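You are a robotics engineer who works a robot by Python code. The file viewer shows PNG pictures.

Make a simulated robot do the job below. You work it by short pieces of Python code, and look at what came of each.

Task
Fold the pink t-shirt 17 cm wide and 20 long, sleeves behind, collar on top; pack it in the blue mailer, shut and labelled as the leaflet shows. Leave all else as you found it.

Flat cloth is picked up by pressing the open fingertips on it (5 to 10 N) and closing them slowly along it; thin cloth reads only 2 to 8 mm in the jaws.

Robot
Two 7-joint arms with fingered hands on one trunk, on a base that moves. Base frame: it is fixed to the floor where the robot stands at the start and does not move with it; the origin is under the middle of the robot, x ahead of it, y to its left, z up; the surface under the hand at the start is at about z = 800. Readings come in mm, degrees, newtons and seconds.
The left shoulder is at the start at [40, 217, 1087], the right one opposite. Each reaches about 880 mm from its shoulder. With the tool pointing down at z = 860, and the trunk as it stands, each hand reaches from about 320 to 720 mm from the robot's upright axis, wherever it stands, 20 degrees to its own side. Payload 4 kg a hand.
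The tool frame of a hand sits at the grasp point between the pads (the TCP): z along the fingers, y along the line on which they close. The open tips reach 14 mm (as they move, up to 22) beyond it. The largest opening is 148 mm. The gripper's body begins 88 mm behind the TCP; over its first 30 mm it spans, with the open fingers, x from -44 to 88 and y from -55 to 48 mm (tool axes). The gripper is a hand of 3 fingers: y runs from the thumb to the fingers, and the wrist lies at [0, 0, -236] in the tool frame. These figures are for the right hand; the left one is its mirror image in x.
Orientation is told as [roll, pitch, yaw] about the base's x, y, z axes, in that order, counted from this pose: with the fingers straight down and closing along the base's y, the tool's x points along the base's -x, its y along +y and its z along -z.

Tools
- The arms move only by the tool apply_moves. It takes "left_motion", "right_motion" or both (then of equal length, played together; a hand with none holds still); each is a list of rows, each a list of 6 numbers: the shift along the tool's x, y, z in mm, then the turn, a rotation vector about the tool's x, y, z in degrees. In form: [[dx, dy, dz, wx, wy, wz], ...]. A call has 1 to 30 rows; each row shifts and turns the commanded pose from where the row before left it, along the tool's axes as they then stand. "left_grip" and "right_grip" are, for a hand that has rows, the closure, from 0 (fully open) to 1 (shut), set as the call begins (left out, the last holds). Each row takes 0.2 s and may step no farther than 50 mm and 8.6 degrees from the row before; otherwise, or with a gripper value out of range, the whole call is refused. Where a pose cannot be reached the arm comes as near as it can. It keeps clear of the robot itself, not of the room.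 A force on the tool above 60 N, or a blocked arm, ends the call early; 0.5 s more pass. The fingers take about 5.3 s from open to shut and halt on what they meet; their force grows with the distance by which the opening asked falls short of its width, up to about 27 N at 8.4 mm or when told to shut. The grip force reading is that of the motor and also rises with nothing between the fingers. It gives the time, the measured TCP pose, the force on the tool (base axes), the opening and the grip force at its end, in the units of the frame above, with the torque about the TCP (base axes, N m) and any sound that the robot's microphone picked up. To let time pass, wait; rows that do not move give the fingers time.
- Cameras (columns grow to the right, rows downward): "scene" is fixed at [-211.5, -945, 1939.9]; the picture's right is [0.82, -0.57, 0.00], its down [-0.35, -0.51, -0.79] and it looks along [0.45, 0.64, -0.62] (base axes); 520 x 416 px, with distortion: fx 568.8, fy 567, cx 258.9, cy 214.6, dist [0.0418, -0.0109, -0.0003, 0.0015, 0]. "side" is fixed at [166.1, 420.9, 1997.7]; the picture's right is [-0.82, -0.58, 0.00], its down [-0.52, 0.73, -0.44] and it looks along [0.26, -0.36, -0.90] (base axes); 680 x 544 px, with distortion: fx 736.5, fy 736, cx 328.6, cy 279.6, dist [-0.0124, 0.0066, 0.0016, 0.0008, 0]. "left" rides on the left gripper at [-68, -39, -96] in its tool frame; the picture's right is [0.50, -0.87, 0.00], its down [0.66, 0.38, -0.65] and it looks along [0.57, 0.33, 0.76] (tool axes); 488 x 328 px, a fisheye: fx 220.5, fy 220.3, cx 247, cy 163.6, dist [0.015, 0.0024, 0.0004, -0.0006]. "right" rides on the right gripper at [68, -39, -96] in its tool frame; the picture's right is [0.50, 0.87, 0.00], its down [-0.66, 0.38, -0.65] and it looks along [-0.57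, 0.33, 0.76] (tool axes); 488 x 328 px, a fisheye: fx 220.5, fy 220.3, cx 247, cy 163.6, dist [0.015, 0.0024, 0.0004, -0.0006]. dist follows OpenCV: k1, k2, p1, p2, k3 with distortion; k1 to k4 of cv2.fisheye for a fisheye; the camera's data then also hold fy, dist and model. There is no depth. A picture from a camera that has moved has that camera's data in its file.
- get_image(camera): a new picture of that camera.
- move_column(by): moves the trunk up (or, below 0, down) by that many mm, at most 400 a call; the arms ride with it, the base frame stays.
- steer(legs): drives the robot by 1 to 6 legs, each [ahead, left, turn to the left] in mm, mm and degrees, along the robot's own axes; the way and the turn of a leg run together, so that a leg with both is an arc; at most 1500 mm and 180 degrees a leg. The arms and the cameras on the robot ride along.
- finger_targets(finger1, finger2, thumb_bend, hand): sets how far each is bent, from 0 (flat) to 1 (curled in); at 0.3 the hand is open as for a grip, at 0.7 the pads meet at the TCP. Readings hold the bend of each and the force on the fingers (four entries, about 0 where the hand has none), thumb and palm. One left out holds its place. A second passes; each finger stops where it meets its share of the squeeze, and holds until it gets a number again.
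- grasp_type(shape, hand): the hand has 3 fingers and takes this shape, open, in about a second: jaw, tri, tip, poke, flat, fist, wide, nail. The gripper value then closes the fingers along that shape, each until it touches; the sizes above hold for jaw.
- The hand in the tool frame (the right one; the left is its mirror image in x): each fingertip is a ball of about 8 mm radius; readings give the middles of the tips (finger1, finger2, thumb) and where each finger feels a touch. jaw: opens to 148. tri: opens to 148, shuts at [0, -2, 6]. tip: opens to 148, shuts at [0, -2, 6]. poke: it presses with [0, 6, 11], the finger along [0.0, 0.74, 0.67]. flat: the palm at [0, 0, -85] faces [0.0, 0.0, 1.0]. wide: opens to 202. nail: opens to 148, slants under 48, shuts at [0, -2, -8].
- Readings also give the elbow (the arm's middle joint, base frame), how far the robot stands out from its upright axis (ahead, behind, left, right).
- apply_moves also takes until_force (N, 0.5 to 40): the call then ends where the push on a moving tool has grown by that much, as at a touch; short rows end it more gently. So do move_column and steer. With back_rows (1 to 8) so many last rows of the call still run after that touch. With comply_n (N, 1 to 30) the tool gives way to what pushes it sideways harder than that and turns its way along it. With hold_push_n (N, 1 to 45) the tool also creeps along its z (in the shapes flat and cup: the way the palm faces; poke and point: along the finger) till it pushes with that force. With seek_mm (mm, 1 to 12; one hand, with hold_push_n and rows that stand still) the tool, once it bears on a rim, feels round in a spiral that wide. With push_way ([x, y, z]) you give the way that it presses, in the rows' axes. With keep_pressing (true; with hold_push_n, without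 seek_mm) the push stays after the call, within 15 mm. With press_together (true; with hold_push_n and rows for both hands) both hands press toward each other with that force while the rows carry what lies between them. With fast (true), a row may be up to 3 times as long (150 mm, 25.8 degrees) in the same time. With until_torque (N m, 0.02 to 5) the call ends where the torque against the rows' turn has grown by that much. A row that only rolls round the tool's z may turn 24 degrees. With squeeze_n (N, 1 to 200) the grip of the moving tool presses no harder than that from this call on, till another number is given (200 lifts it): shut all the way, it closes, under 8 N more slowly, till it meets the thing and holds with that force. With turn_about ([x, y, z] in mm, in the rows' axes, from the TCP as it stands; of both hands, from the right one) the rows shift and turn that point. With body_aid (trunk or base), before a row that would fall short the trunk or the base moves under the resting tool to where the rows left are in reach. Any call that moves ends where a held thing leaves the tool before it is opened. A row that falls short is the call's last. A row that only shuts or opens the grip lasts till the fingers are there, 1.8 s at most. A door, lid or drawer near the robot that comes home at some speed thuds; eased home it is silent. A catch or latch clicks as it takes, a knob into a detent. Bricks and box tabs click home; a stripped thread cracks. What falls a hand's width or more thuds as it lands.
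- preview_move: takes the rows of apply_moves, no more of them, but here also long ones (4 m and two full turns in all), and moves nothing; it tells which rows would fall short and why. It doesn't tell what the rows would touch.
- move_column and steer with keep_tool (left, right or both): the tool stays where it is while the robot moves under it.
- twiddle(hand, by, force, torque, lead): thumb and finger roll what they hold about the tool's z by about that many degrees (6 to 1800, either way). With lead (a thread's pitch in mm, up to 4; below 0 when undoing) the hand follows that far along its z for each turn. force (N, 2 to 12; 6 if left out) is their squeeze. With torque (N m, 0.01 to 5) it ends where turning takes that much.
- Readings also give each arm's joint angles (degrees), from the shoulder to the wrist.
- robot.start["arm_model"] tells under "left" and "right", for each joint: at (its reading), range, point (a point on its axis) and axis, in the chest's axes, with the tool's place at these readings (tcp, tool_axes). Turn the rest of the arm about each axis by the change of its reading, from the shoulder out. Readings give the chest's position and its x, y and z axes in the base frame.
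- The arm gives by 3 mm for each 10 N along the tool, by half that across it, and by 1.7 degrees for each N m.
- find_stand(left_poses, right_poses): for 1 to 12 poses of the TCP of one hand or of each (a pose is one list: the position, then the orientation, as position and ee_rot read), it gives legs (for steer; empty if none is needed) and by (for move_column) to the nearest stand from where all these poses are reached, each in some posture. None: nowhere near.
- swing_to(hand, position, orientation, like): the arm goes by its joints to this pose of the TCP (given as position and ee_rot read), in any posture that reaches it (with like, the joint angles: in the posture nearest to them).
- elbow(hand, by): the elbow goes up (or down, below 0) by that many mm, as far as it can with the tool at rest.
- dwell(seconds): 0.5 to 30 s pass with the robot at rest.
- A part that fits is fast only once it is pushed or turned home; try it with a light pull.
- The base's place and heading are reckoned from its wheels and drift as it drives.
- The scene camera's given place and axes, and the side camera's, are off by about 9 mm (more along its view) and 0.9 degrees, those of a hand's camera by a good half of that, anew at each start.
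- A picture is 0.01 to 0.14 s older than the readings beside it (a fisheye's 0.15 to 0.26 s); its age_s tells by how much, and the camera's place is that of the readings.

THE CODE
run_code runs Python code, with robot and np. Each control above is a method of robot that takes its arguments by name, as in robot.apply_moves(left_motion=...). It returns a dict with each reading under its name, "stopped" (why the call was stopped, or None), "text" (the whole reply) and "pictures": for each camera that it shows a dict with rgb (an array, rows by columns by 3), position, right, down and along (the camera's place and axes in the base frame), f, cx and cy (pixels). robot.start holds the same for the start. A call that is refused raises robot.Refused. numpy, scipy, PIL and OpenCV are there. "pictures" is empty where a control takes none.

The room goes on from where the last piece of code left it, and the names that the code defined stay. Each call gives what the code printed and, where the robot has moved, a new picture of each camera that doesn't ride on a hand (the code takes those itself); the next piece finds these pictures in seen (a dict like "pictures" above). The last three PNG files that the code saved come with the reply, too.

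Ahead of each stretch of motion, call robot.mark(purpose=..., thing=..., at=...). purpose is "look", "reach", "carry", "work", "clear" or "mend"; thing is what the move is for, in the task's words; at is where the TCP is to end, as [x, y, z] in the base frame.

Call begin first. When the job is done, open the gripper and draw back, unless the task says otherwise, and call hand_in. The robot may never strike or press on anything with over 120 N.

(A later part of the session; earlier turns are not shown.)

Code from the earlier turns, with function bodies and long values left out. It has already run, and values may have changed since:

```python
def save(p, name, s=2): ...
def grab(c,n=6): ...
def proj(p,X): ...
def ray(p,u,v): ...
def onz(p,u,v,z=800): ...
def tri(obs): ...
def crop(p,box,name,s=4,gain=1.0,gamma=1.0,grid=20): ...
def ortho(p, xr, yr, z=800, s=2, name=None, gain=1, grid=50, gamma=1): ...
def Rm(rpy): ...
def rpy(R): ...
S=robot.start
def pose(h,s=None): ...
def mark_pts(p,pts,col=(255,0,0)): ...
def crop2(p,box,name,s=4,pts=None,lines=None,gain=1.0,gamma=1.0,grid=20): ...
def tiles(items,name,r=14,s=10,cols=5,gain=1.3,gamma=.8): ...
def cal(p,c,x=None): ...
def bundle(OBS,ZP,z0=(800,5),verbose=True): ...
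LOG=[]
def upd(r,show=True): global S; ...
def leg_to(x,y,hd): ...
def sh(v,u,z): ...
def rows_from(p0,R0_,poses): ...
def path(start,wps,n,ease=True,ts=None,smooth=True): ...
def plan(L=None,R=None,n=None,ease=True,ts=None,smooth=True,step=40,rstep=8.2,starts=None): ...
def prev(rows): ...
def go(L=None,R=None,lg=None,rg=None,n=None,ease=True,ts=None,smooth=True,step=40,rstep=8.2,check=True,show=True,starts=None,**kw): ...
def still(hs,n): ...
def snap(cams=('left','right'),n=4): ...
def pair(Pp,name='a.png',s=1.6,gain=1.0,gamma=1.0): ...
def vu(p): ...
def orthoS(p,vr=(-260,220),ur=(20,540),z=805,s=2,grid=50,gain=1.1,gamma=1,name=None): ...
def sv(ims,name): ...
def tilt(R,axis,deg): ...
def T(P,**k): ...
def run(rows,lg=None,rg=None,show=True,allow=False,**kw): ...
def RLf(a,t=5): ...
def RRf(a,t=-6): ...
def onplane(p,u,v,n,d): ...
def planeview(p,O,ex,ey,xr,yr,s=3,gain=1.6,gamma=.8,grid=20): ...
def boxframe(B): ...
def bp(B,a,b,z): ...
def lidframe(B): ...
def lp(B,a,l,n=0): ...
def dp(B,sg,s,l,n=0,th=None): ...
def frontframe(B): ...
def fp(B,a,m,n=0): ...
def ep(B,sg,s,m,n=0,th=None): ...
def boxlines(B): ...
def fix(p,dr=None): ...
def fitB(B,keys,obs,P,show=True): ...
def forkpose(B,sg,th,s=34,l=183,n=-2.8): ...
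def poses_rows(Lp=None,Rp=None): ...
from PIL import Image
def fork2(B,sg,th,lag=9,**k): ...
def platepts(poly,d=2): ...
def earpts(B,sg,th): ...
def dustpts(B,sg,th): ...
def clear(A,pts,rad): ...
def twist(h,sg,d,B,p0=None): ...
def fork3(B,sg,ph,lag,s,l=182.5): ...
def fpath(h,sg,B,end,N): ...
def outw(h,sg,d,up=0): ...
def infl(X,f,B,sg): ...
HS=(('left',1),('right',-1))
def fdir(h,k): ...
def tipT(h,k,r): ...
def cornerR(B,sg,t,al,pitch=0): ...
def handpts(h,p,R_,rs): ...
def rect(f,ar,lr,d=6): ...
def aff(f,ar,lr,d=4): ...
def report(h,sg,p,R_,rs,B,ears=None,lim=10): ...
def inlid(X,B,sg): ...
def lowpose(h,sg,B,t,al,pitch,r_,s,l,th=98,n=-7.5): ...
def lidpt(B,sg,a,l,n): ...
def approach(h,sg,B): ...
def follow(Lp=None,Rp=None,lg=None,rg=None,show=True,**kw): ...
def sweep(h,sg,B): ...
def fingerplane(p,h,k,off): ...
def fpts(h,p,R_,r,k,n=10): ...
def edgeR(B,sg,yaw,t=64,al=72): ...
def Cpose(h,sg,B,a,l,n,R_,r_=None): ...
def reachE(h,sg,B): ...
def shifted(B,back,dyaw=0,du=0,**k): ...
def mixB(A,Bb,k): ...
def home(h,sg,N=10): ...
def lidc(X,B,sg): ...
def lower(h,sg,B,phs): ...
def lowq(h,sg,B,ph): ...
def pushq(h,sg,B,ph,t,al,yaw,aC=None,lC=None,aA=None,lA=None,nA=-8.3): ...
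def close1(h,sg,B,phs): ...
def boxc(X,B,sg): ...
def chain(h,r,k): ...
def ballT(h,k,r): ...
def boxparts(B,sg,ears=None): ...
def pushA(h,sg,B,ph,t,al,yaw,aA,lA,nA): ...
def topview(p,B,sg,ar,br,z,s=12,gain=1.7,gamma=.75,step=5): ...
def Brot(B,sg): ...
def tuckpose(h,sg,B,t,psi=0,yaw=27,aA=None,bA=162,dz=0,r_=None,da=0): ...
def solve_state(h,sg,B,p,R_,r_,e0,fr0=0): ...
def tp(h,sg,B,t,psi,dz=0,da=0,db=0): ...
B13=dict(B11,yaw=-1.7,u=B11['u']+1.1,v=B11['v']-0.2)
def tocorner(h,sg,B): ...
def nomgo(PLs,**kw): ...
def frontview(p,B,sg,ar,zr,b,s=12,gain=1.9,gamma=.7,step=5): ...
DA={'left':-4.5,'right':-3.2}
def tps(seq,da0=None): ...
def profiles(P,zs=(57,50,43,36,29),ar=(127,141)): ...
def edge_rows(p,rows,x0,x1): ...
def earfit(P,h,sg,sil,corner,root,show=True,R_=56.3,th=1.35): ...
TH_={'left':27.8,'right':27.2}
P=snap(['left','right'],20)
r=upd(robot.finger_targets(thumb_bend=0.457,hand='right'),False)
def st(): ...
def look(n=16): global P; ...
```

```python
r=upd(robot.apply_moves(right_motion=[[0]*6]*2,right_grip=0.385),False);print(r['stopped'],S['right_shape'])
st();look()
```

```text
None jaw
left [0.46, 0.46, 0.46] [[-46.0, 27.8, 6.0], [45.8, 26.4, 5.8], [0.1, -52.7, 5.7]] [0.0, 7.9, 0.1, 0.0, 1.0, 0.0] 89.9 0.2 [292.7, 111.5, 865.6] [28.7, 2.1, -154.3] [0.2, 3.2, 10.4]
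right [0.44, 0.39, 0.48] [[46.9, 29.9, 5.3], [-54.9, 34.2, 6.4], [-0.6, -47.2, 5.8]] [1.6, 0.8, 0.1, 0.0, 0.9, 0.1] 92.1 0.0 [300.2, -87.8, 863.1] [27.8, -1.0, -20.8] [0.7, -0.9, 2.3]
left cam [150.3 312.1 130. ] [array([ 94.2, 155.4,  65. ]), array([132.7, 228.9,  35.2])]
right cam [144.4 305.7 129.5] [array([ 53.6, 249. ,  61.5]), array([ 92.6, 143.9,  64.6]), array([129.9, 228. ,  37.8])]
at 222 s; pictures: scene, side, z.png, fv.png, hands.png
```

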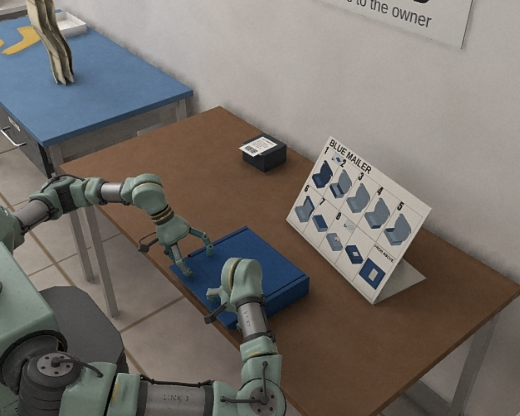

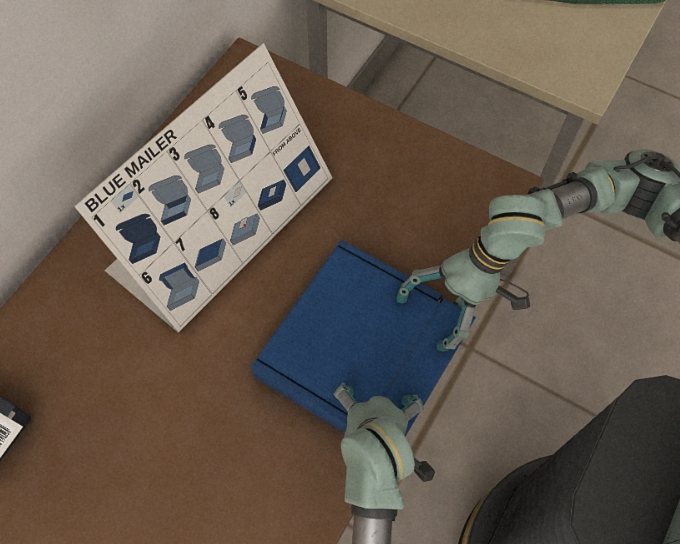

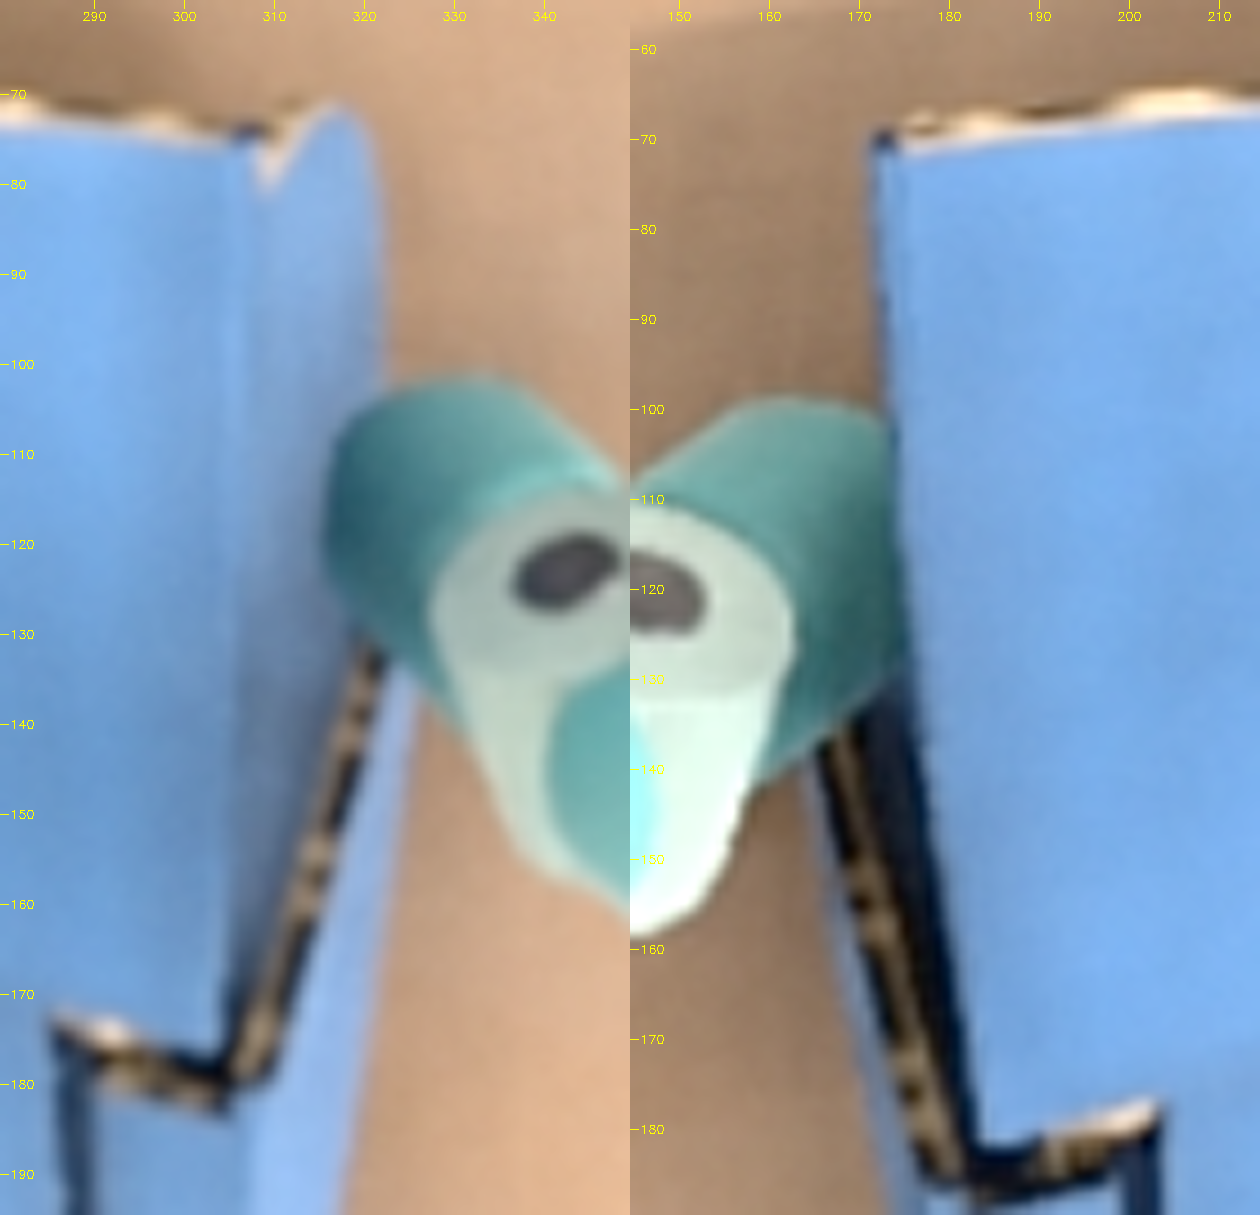

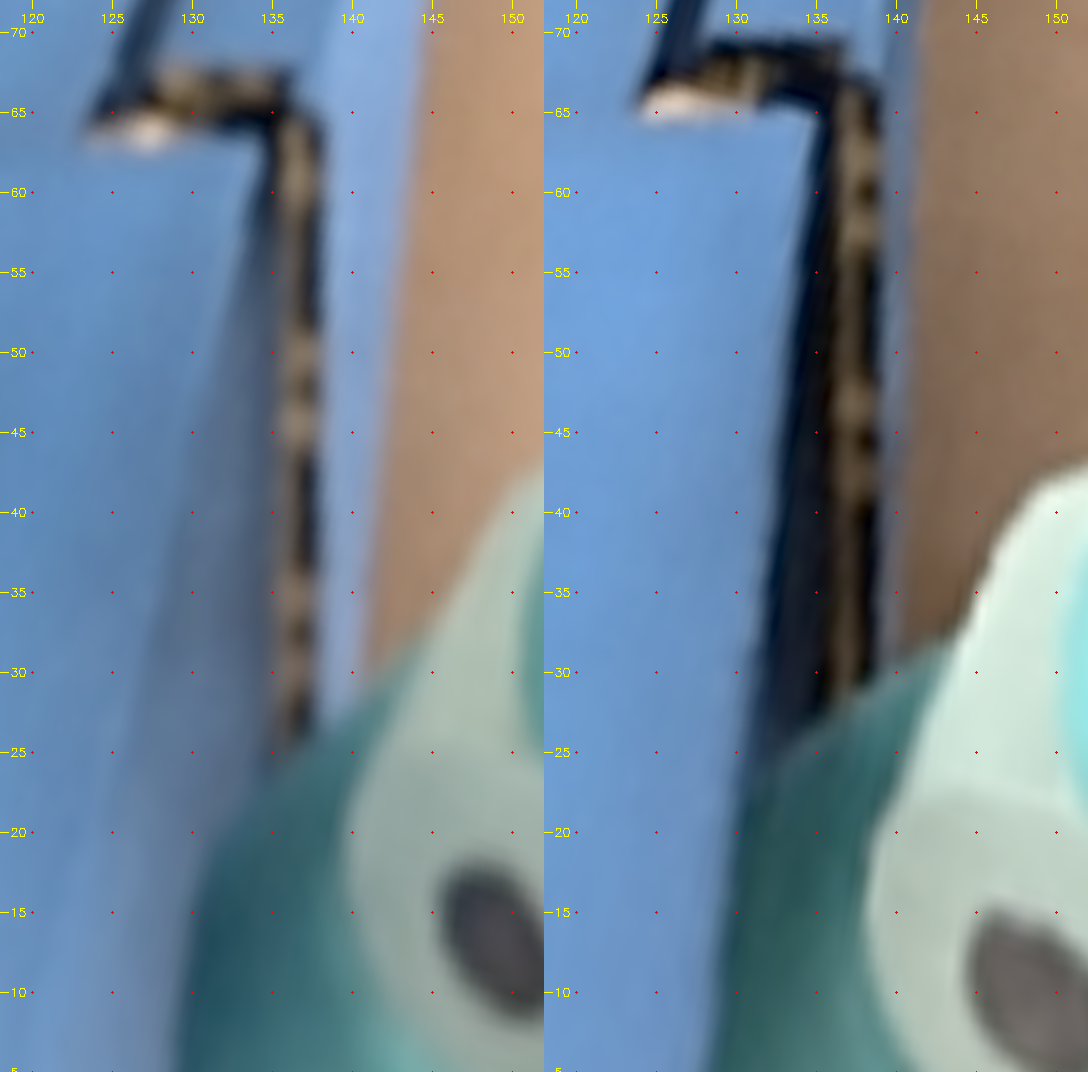

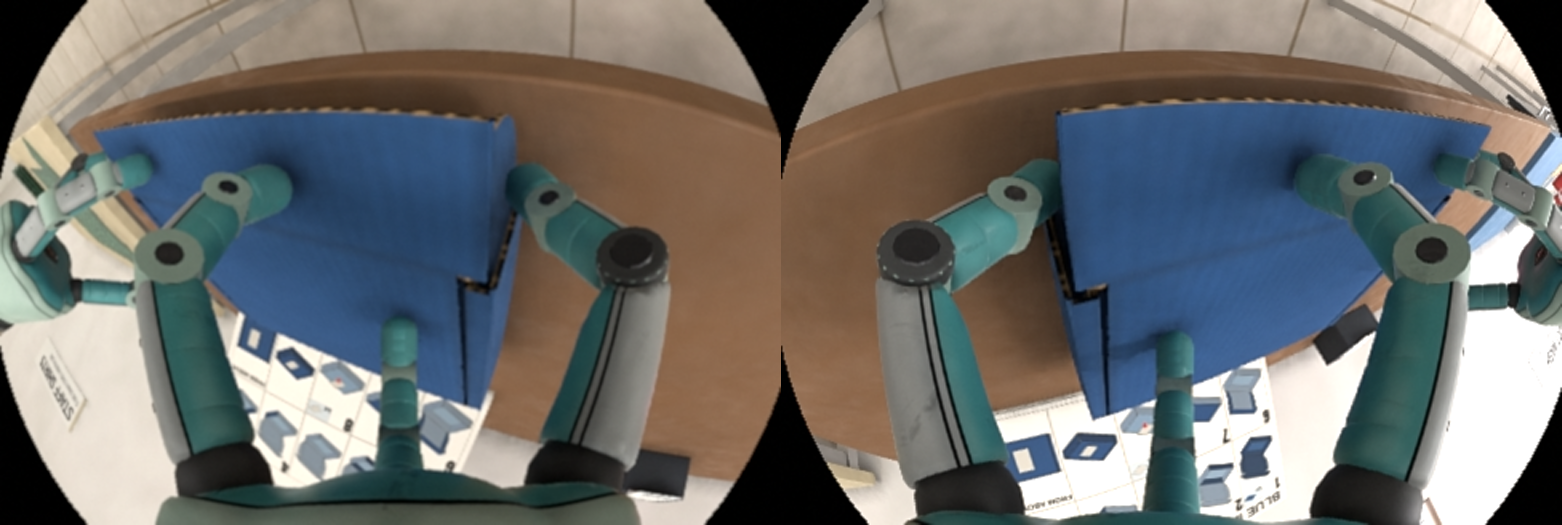

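```python
DA['right']+=5.0
PLs={'right':[tp('right',-1,B13,TH_['right'],1.2,-6,DA['right']-d) for d in(2.5,0)]}
r=nomgo(PLs);st();look(20)
```

```text
t 223.1 stopped None base [-229.0, -20.8, 3.9] chest z 1085.4
  left [292.8, 111.6, 865.6] [28.7, 2.0, -154.4] F [0.7, 3.0, 9.9] gap 89.5 gf 0.0 elb [73.0, 428.0, 1004.0] q [71.8, 39.0, -65.7, 107.3, -127.3, 91.9, 147.6]
  right [300.1, -91.4, 863.0] [27.9, -1.0, -20.7] F [0.9, 1.4, 1.8] gap 92.1 gf 0.1 elb [124.0, -428.0, 993.0] q [69.0, 40.1, -62.1, 109.2, -130.2, 95.9, 148.7]
  * left_touch [None, [50.1, 22.9, 15.5], [-2.8, -47.9, 7.6]]
  * right_touch [[53.5, 27.0, 15.2], [-60.4, 30.4, 15.3], [3.0, -39.8, 8.4]]
  * right joints allow a turn about the tool's z of [50.0, -330.0]
 fingers L [0.1, 7.7, 0.0, 0.0, 0.9, 0.0] R [2.1, 1.0, 0.1, 0.1, 0.7, 0.0]
 tips [[-46.0, 27.8, 6.0], [46.1, 27.3, 5.3], [0.5, -54.2, 5.0]] [[49.2, 30.1, 6.2], [-55.3, 33.1, 6.0], [0.2, -45.8, 6.4]]
left [0.46, 0.46, 0.45] [[-46.0, 27.8, 6.0], [46.1, 27.3, 5.3], [0.5, -54.2, 5.0]] [0.1, 7.7, 0.0, 0.0, 0.9, 0.0] 89.5 0.0 [292.8, 111.6, 865.6] [28.7, 2.0, -154.4] [0.7, 3.0, 9.9]
right [0.43, 0.39, 0.49] [[49.2, 30.1, 6.2], [-55.3, 33.1, 6.0], [0.2, -45.8, 6.4]] [2.1, 1.0, 0.1, 0.1, 0.7, 0.0] 92.1 0.1 [300.1, -91.4, 863.0] [27.9, -1.0, -20.7] [0.9, 1.4, 1.8]
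left cam [150.5 312.  129.9] [array([ 93.8, 155.1,  64.5]), array([134. , 228.7,  35.6])]
right cam [148.2 306.  129.3] [array([ 54.3, 250.4,  61. ]), array([ 96.2, 144.5,  64.5]), array([131.5, 228. ,  36.6])]
at 223 s; pictures: scene, side, z.png, fv.png, hands.png
```

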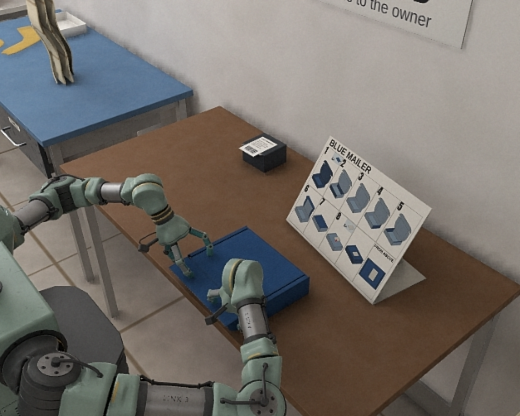

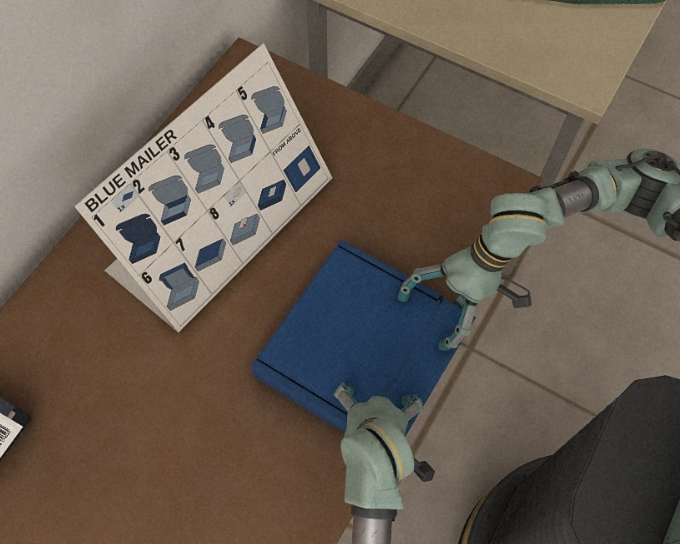

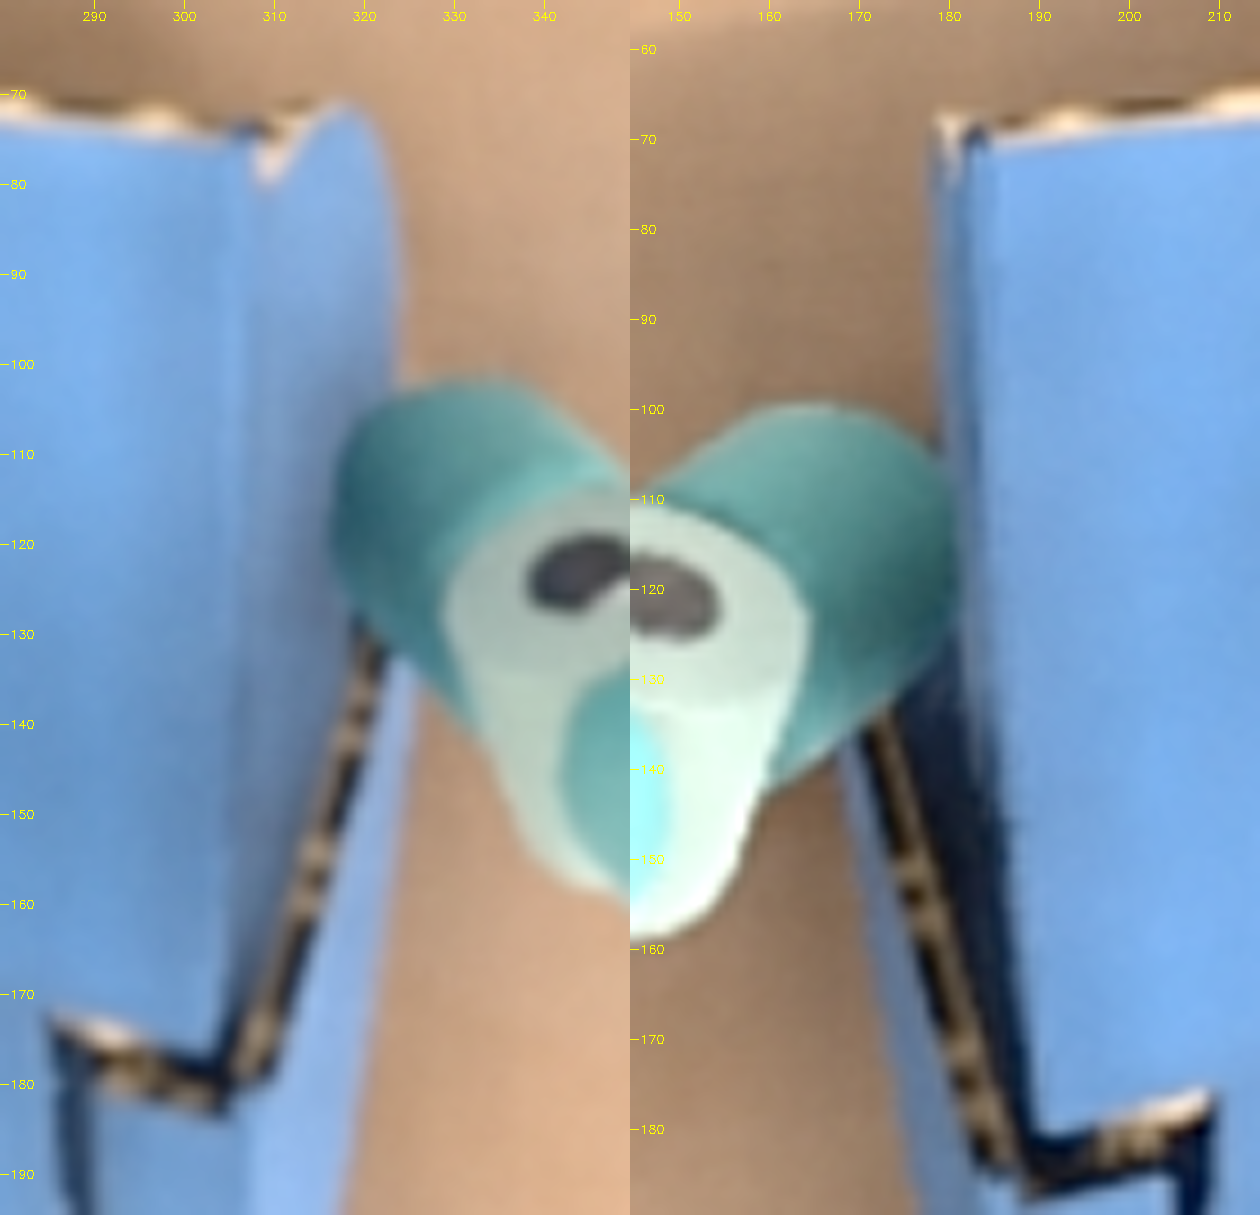

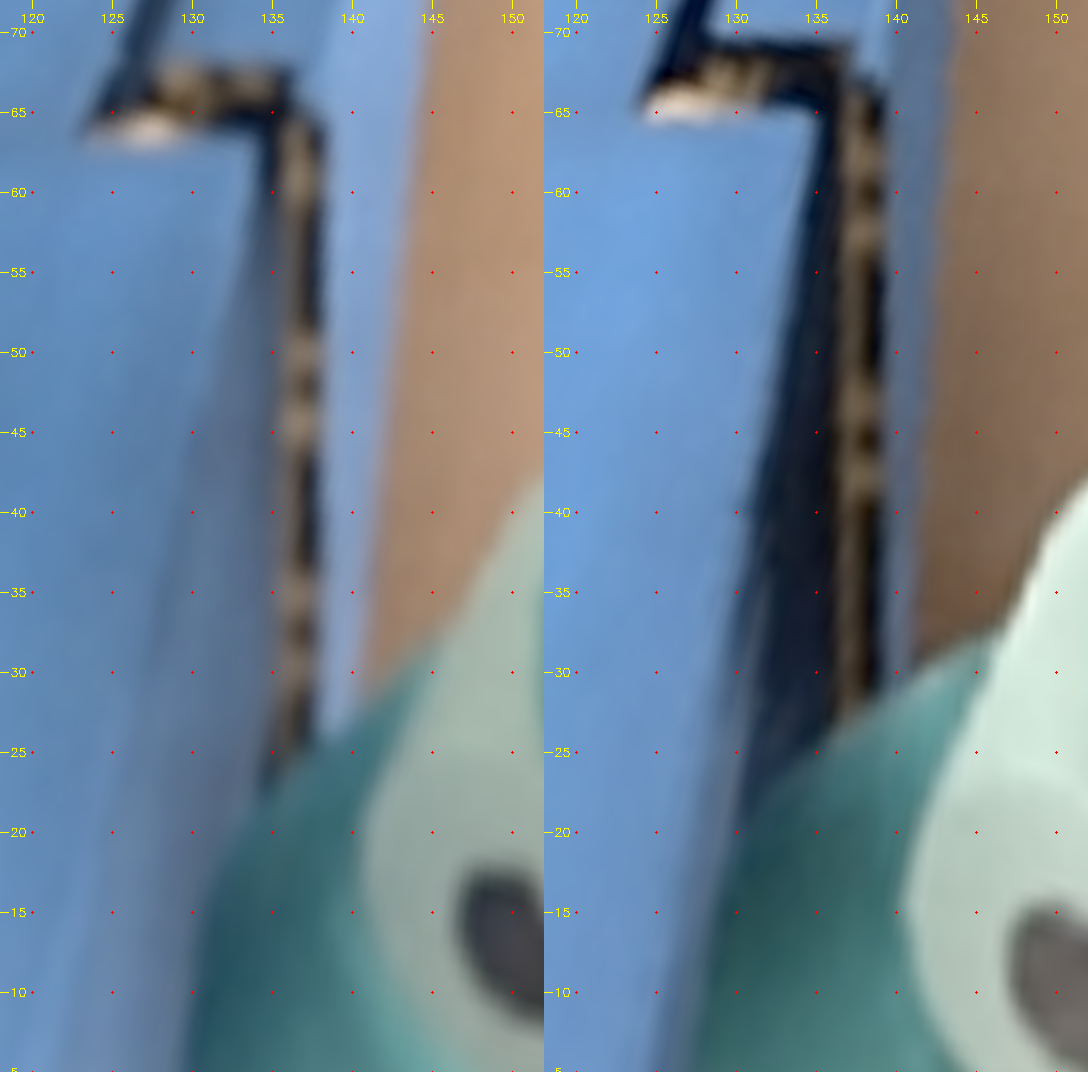

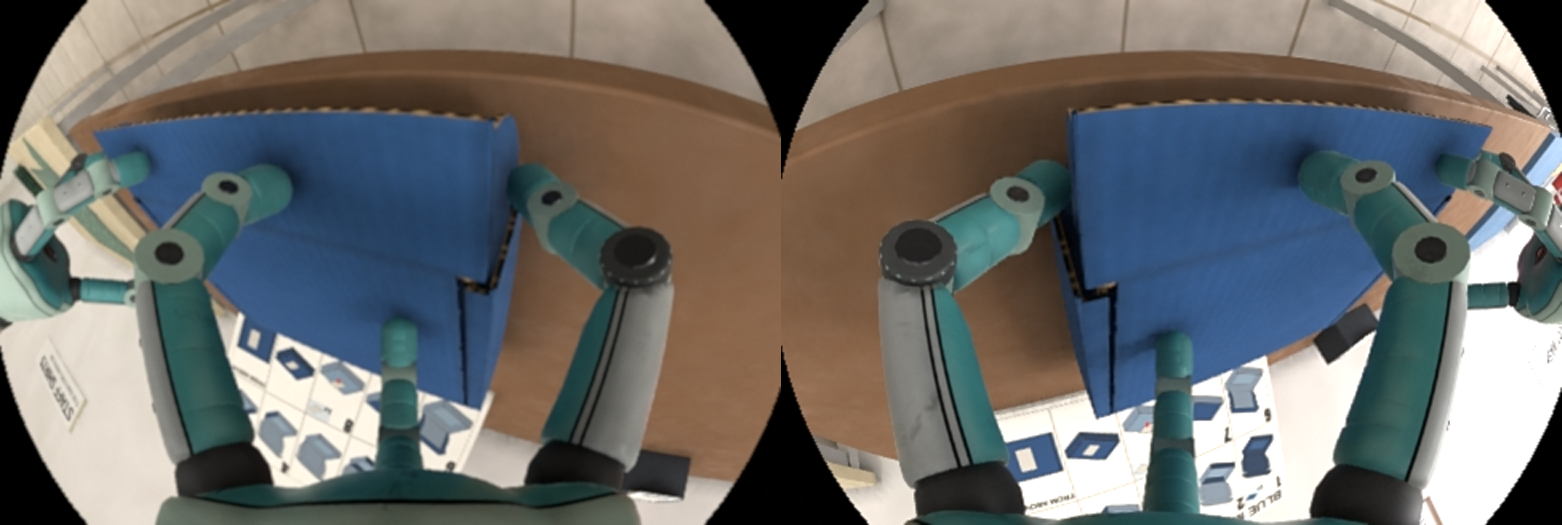

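```python
silL=edge_rows(P['left'],range(78,98,3),333,316);silR=edge_rows(P['right'],range(78,98,3),169,181.5);print(silL.T,silR.T)
xl,ml=earfit(P,'left',1,silL,(305.7,76),(302.7,177.3))
xr,mr=earfit(P,'right',-1,silR,(183.8,71.5),(190.6,180.4))
for x,c in((xl,132.55),(xr,133.35)): print('tip minus slot centre',round(132.5+x[0]-56.3*np.sin(np.radians(x[3]-90))-c,2))
```

```text
[[322.1 322.9 323.3 323.6 323.8 323.7 323.4]
 [ 78.   81.   84.   87.   90.   93.   96. ]] [[178.2 178.2 178.2 178.3 178.5 178.6 178.6]
 [ 78.   81.   84.   87.   90.   93.   96. ]]
left da,dz,fr,e [ 0.95 -0.83  5.26 90.93] res [ 0.5  0.1 -0.  -0.2 -0.3 -0.2  0.1  0.3  0.2 -0.6 -0.2]
right da,dz,fr,e [ 1.98  0.26  4.79 97.52] res [-0.  -0.   0.1  0.  -0.1 -0.1  0.1  0.1 -0.  -0.2  0.1]
tip minus slot centre -0.01
tip minus slot centre -6.24
at 223 s; pictures: none, as the robot has not moved
```

```python
DA['right']+=2.7
robot.mark(purpose='work',thing='ears of the blue mailer',at=[float(x) for x in pose('right')[0]])
PLs={'right':[tp('right',-1,B13,TH_['right'],1.2,-6,DA['right'])]}
r=nomgo(PLs);st();look(20)
```

```text
t 224.0 stopped None base [-229.0, -20.8, 3.9] chest z 1085.4
  left [292.5, 111.7, 865.7] [28.7, 2.1, -154.4] F [0.2, 3.2, 10.4] gap 90.3 gf 0.1 elb [73.0, 428.0, 1004.0] q [71.8, 39.0, -65.7, 107.3, -127.3, 92.0, 147.6]
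  right [300.2, -94.1, 863.3] [27.9, -1.0, -20.7] F [-0.3, 1.9, 2.4] gap 91.4 gf 0.1 elb [123.0, -430.0, 993.0] q [68.9, 40.5, -61.9, 109.1, -129.9, 95.9, 148.3]
  * left_touch [None, [49.4, 22.5, 15.6], [-2.3, -46.9, 9.1]]
  * right_touch [[54.1, 26.1, 14.8], [-61.5, 30.9, 14.4], [3.2, -40.1, 8.9]]
  * right joints allow a turn about the tool's z of [50.0, -330.0]
 fingers L [0.0, 8.0, 0.1, 0.0, 1.2, 0.0] R [2.3, 0.9, 0.0, 0.0, 0.6, 0.1]
 tips [[-46.0, 27.8, 6.0], [46.1, 27.3, 5.3], [0.0, -53.2, 6.3]] [[48.0, 28.8, 6.1], [-55.3, 33.1, 6.0], [0.2, -45.8, 6.4]]
left [0.46, 0.46, 0.46] [[-46.0, 27.8, 6.0], [46.1, 27.3, 5.3], [0.0, -53.2, 6.3]] [0.0, 8.0, 0.1, 0.0, 1.2, 0.0] 90.3 0.1 [292.5, 111.7, 865.7] [28.7, 2.1, -154.4] [0.2, 3.2, 10.4]
right [0.44, 0.39, 0.49] [[48.0, 28.8, 6.1], [-55.3, 33.1, 6.0], [0.2, -45.8, 6.4]] [2.3, 0.9, 0.0, 0.0, 0.6, 0.1] 91.4 0.1 [300.2, -94.1, 863.3] [27.9, -1.0, -20.7] [-0.3, 1.9, 2.4]
left cam [150.6 312.4 130. ] [array([ 93.9, 156.1,  64.3]), array([132.8, 227.9,  34.8])]
right cam [151.  306.  129.7] [array([ 57.6, 251.4,  61.2]), array([ 99.3, 143.5,  65.8]), array([134.1, 228.2,  36.3])]
at 224 s; pictures: scene, side, z.png, fv.png, hands.png
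```

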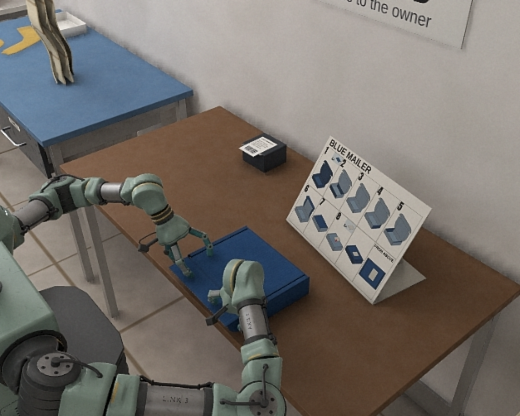

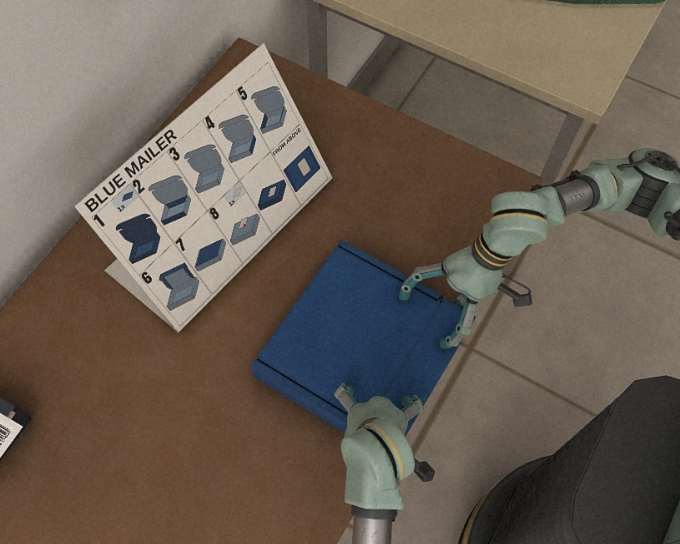

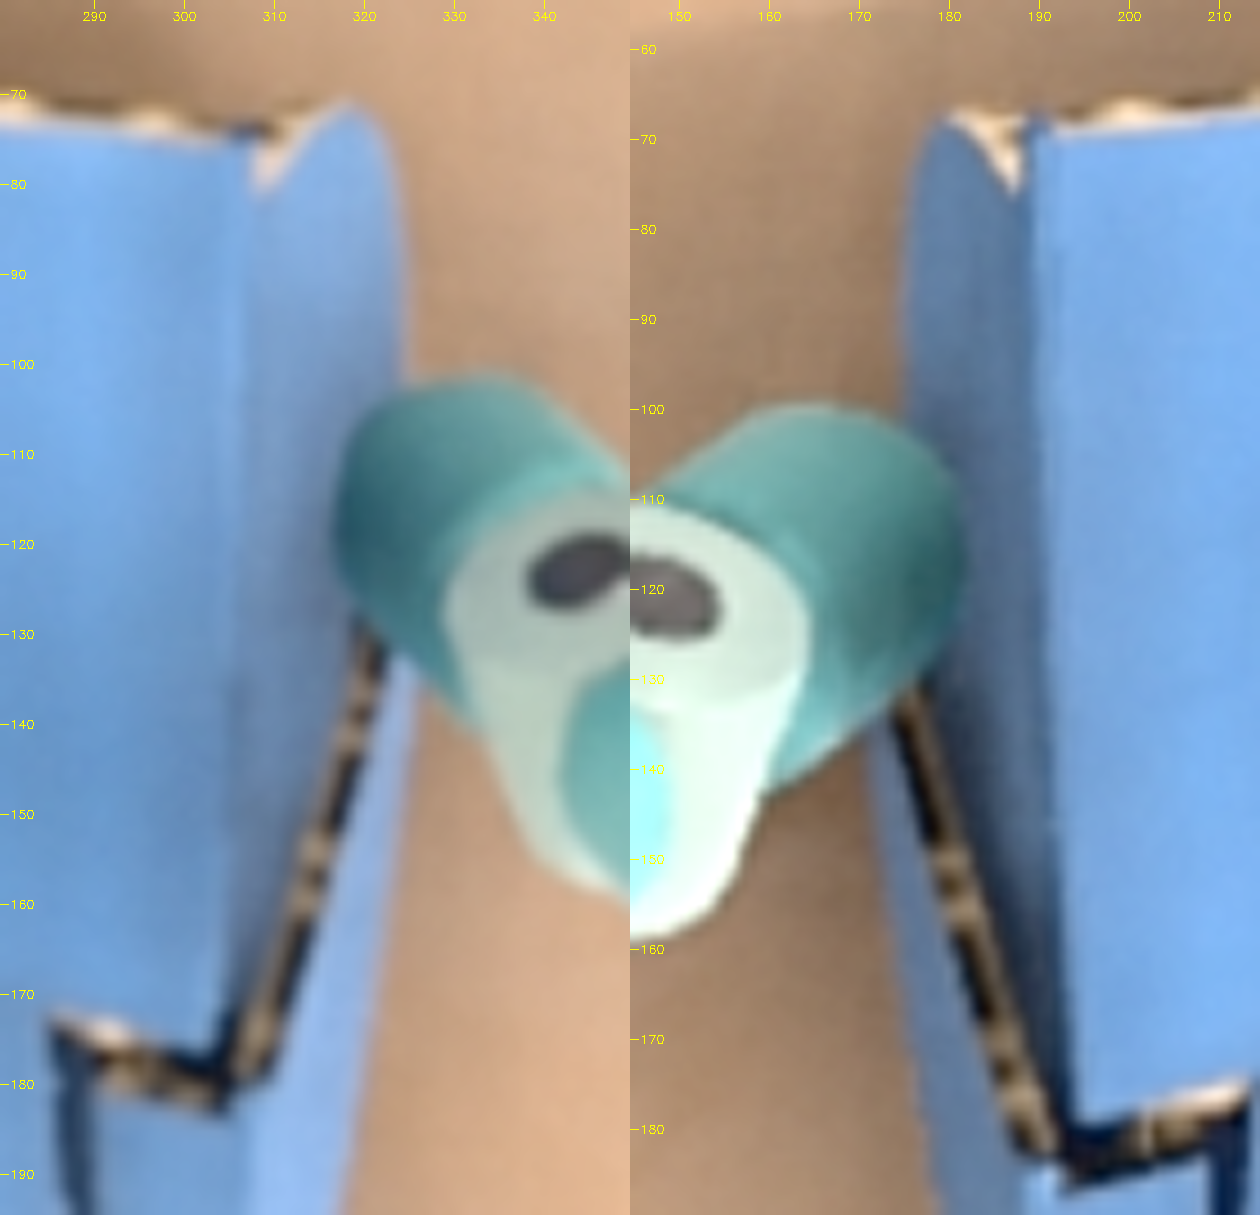

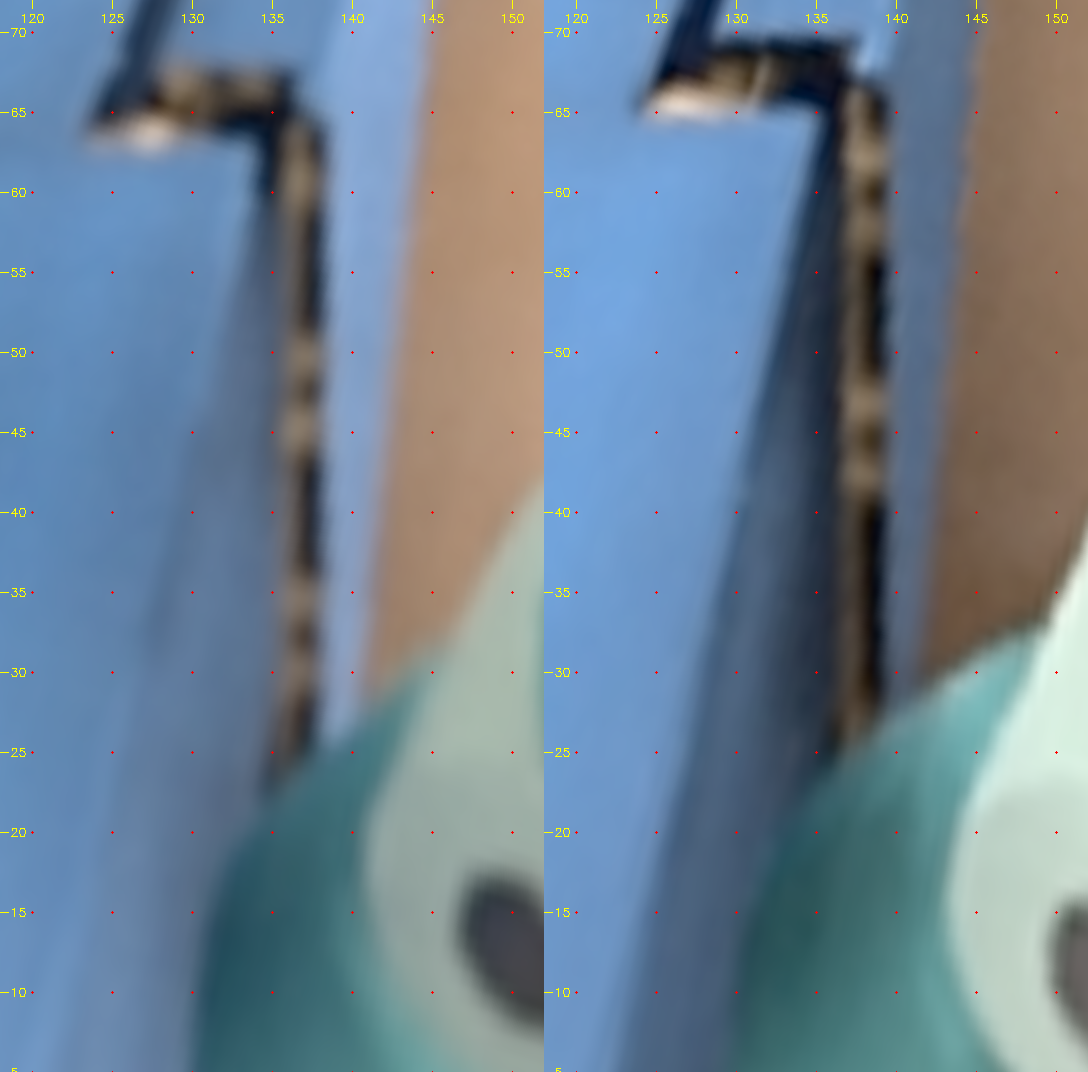

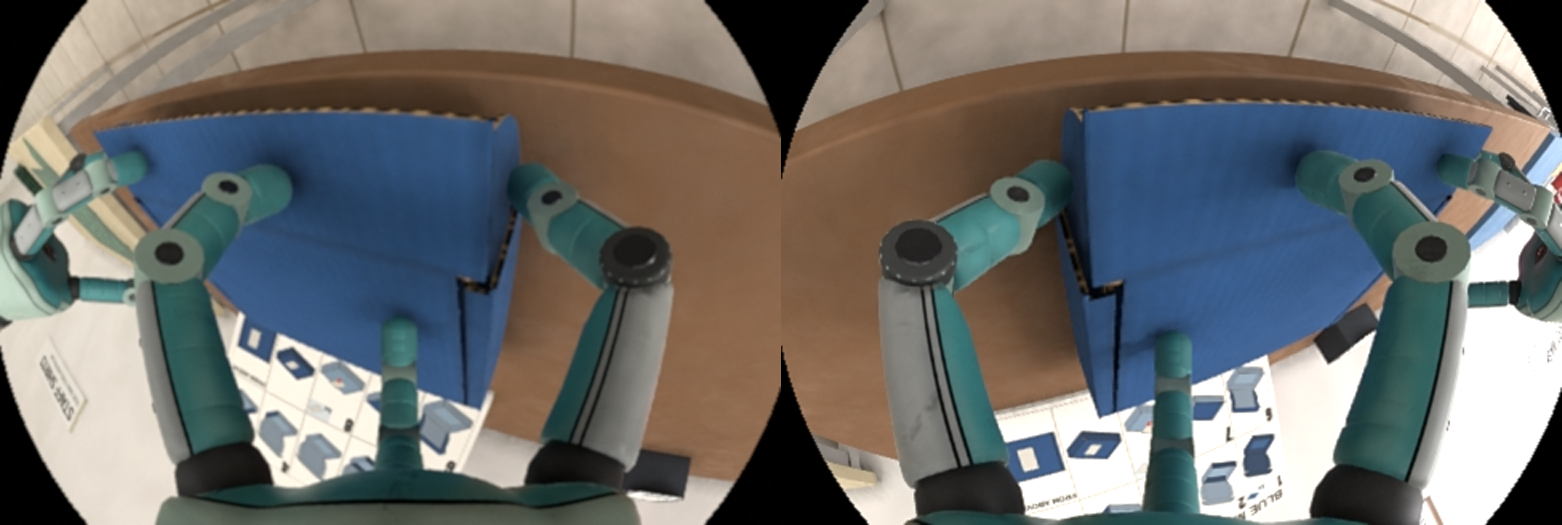

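```python
silL=edge_rows(P['left'],range(78,98,3),333,316);silR=edge_rows(P['right'],range(78,98,3),166,181.5)
xl,ml=earfit(P,'left',1,silL,(305.7,76),(302.7,177.3))
xr,mr=earfit(P,'right',-1,silR,(190.3,70.6),(194.6,179.4))
for x,c in((xl,132.55),(xr,133.55)): print('tip minus slot centre',round(132.5+x[0]-56.3*np.sin(np.radians(x[3]-90))-c,2))
```

```text
left da,dz,fr,e [ 0.99 -0.94  5.61 90.34] res [ 0.2  0.3  0.1 -0.2 -0.2 -0.  -0.1  0.4  0.2 -0.7 -0.2]
right da,dz,fr,e [ 2.4   0.51  4.9  92.49] res [ 0.  -0.   0.   0.   0.1 -0.1 -0.1  0.  -0.  -0.   0. ]
tip minus slot centre 0.61
tip minus slot centre -1.09
at 224 s; pictures: none, as the robot has not moved
```

```python
TH_['left']+=0.5;DA['right']+=0.4
PLs={h:[tp(h,sg,B13,TH_[h],ps,-6,DA[h]) for ps in(1.4,2.5,3.7,5)] for h,sg in HS}
robot.mark(purpose='work',thing='front flap and ears of the blue mailer',at=[float(x) for x in PLs['left'][-1][0]])
r=nomgo(PLs);st();look(12)
```

```text
t 225.4 stopped None base [-229.0, -20.9, 3.9] chest z 1085.4
  left [292.7, 112.2, 862.5] [30.9, 4.9, -154.4] F [0.9, 3.2, 11.1] gap 90.7 gf 0.0 elb [65.0, 434.0, 995.0] q [69.7, 40.3, -64.8, 110.1, -129.7, 89.0, 148.9]
  right [300.6, -95.0, 860.6] [29.4, -4.2, -20.6] F [-0.4, 0.7, 3.4] gap 87.0 gf 0.1 elb [117.0, -435.0, 988.0] q [67.4, 41.5, -61.6, 112.0, -132.7, 93.6, 149.7]
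  * left_touch [[-50.2, 23.7, 15.2], [50.7, 22.4, 15.1], [-2.9, -47.3, 9.0]]
  * right_touch [[51.9, 26.2, 14.1], [-55.0, 28.2, 14.9], [3.1, -40.4, 8.5]]
  * left joints allow a turn about the tool's z of [340.0, -50.0]
  * right joints allow a turn about the tool's z of [50.0, -340.0]
 fingers L [4.3, 4.5, 0.0, 0.1, 0.8, 0.1] R [2.5, 1.0, 0.0, 0.0, 0.6, 0.0]
 tips [[-46.0, 27.8, 6.0], [46.1, 27.3, 5.3], [0.0, -53.2, 6.3]] [[47.9, 28.5, 5.0], [-51.2, 31.8, 5.3], [0.1, -46.2, 5.2]]
left [0.46, 0.46, 0.46] [[-46.0, 27.8, 6.0], [46.1, 27.3, 5.3], [0.0, -53.2, 6.3]] [4.3, 4.5, 0.0, 0.1, 0.8, 0.1] 90.7 0.0 [292.7, 112.2, 862.5] [30.9, 4.9, -154.4] [0.9, 3.2, 11.1]
right [0.44, 0.42, 0.49] [[47.9, 28.5, 5.0], [-51.2, 31.8, 5.3], [0.1, -46.2, 5.2]] [2.5, 1.0, 0.0, 0.0, 0.6, 0.0] 87.0 0.1 [300.6, -95.0, 860.6] [29.4, -4.2, -20.6] [-0.4, 0.7, 3.4]
left cam [152.2 315.4 119.8] [array([ 54.5, 247. ,  57. ]), array([ 95.1, 154.9,  65.1]), array([133. , 226.4,  30.1])]
right cam [152.5 309.5 121. ] [array([ 59.7, 249.1,  57.1]), array([ 99.5, 150.2,  65.2]), array([135.5, 226.2,  32.9])]
at 226 s; pictures: scene, side, z.png, fv.png, hands.png
```

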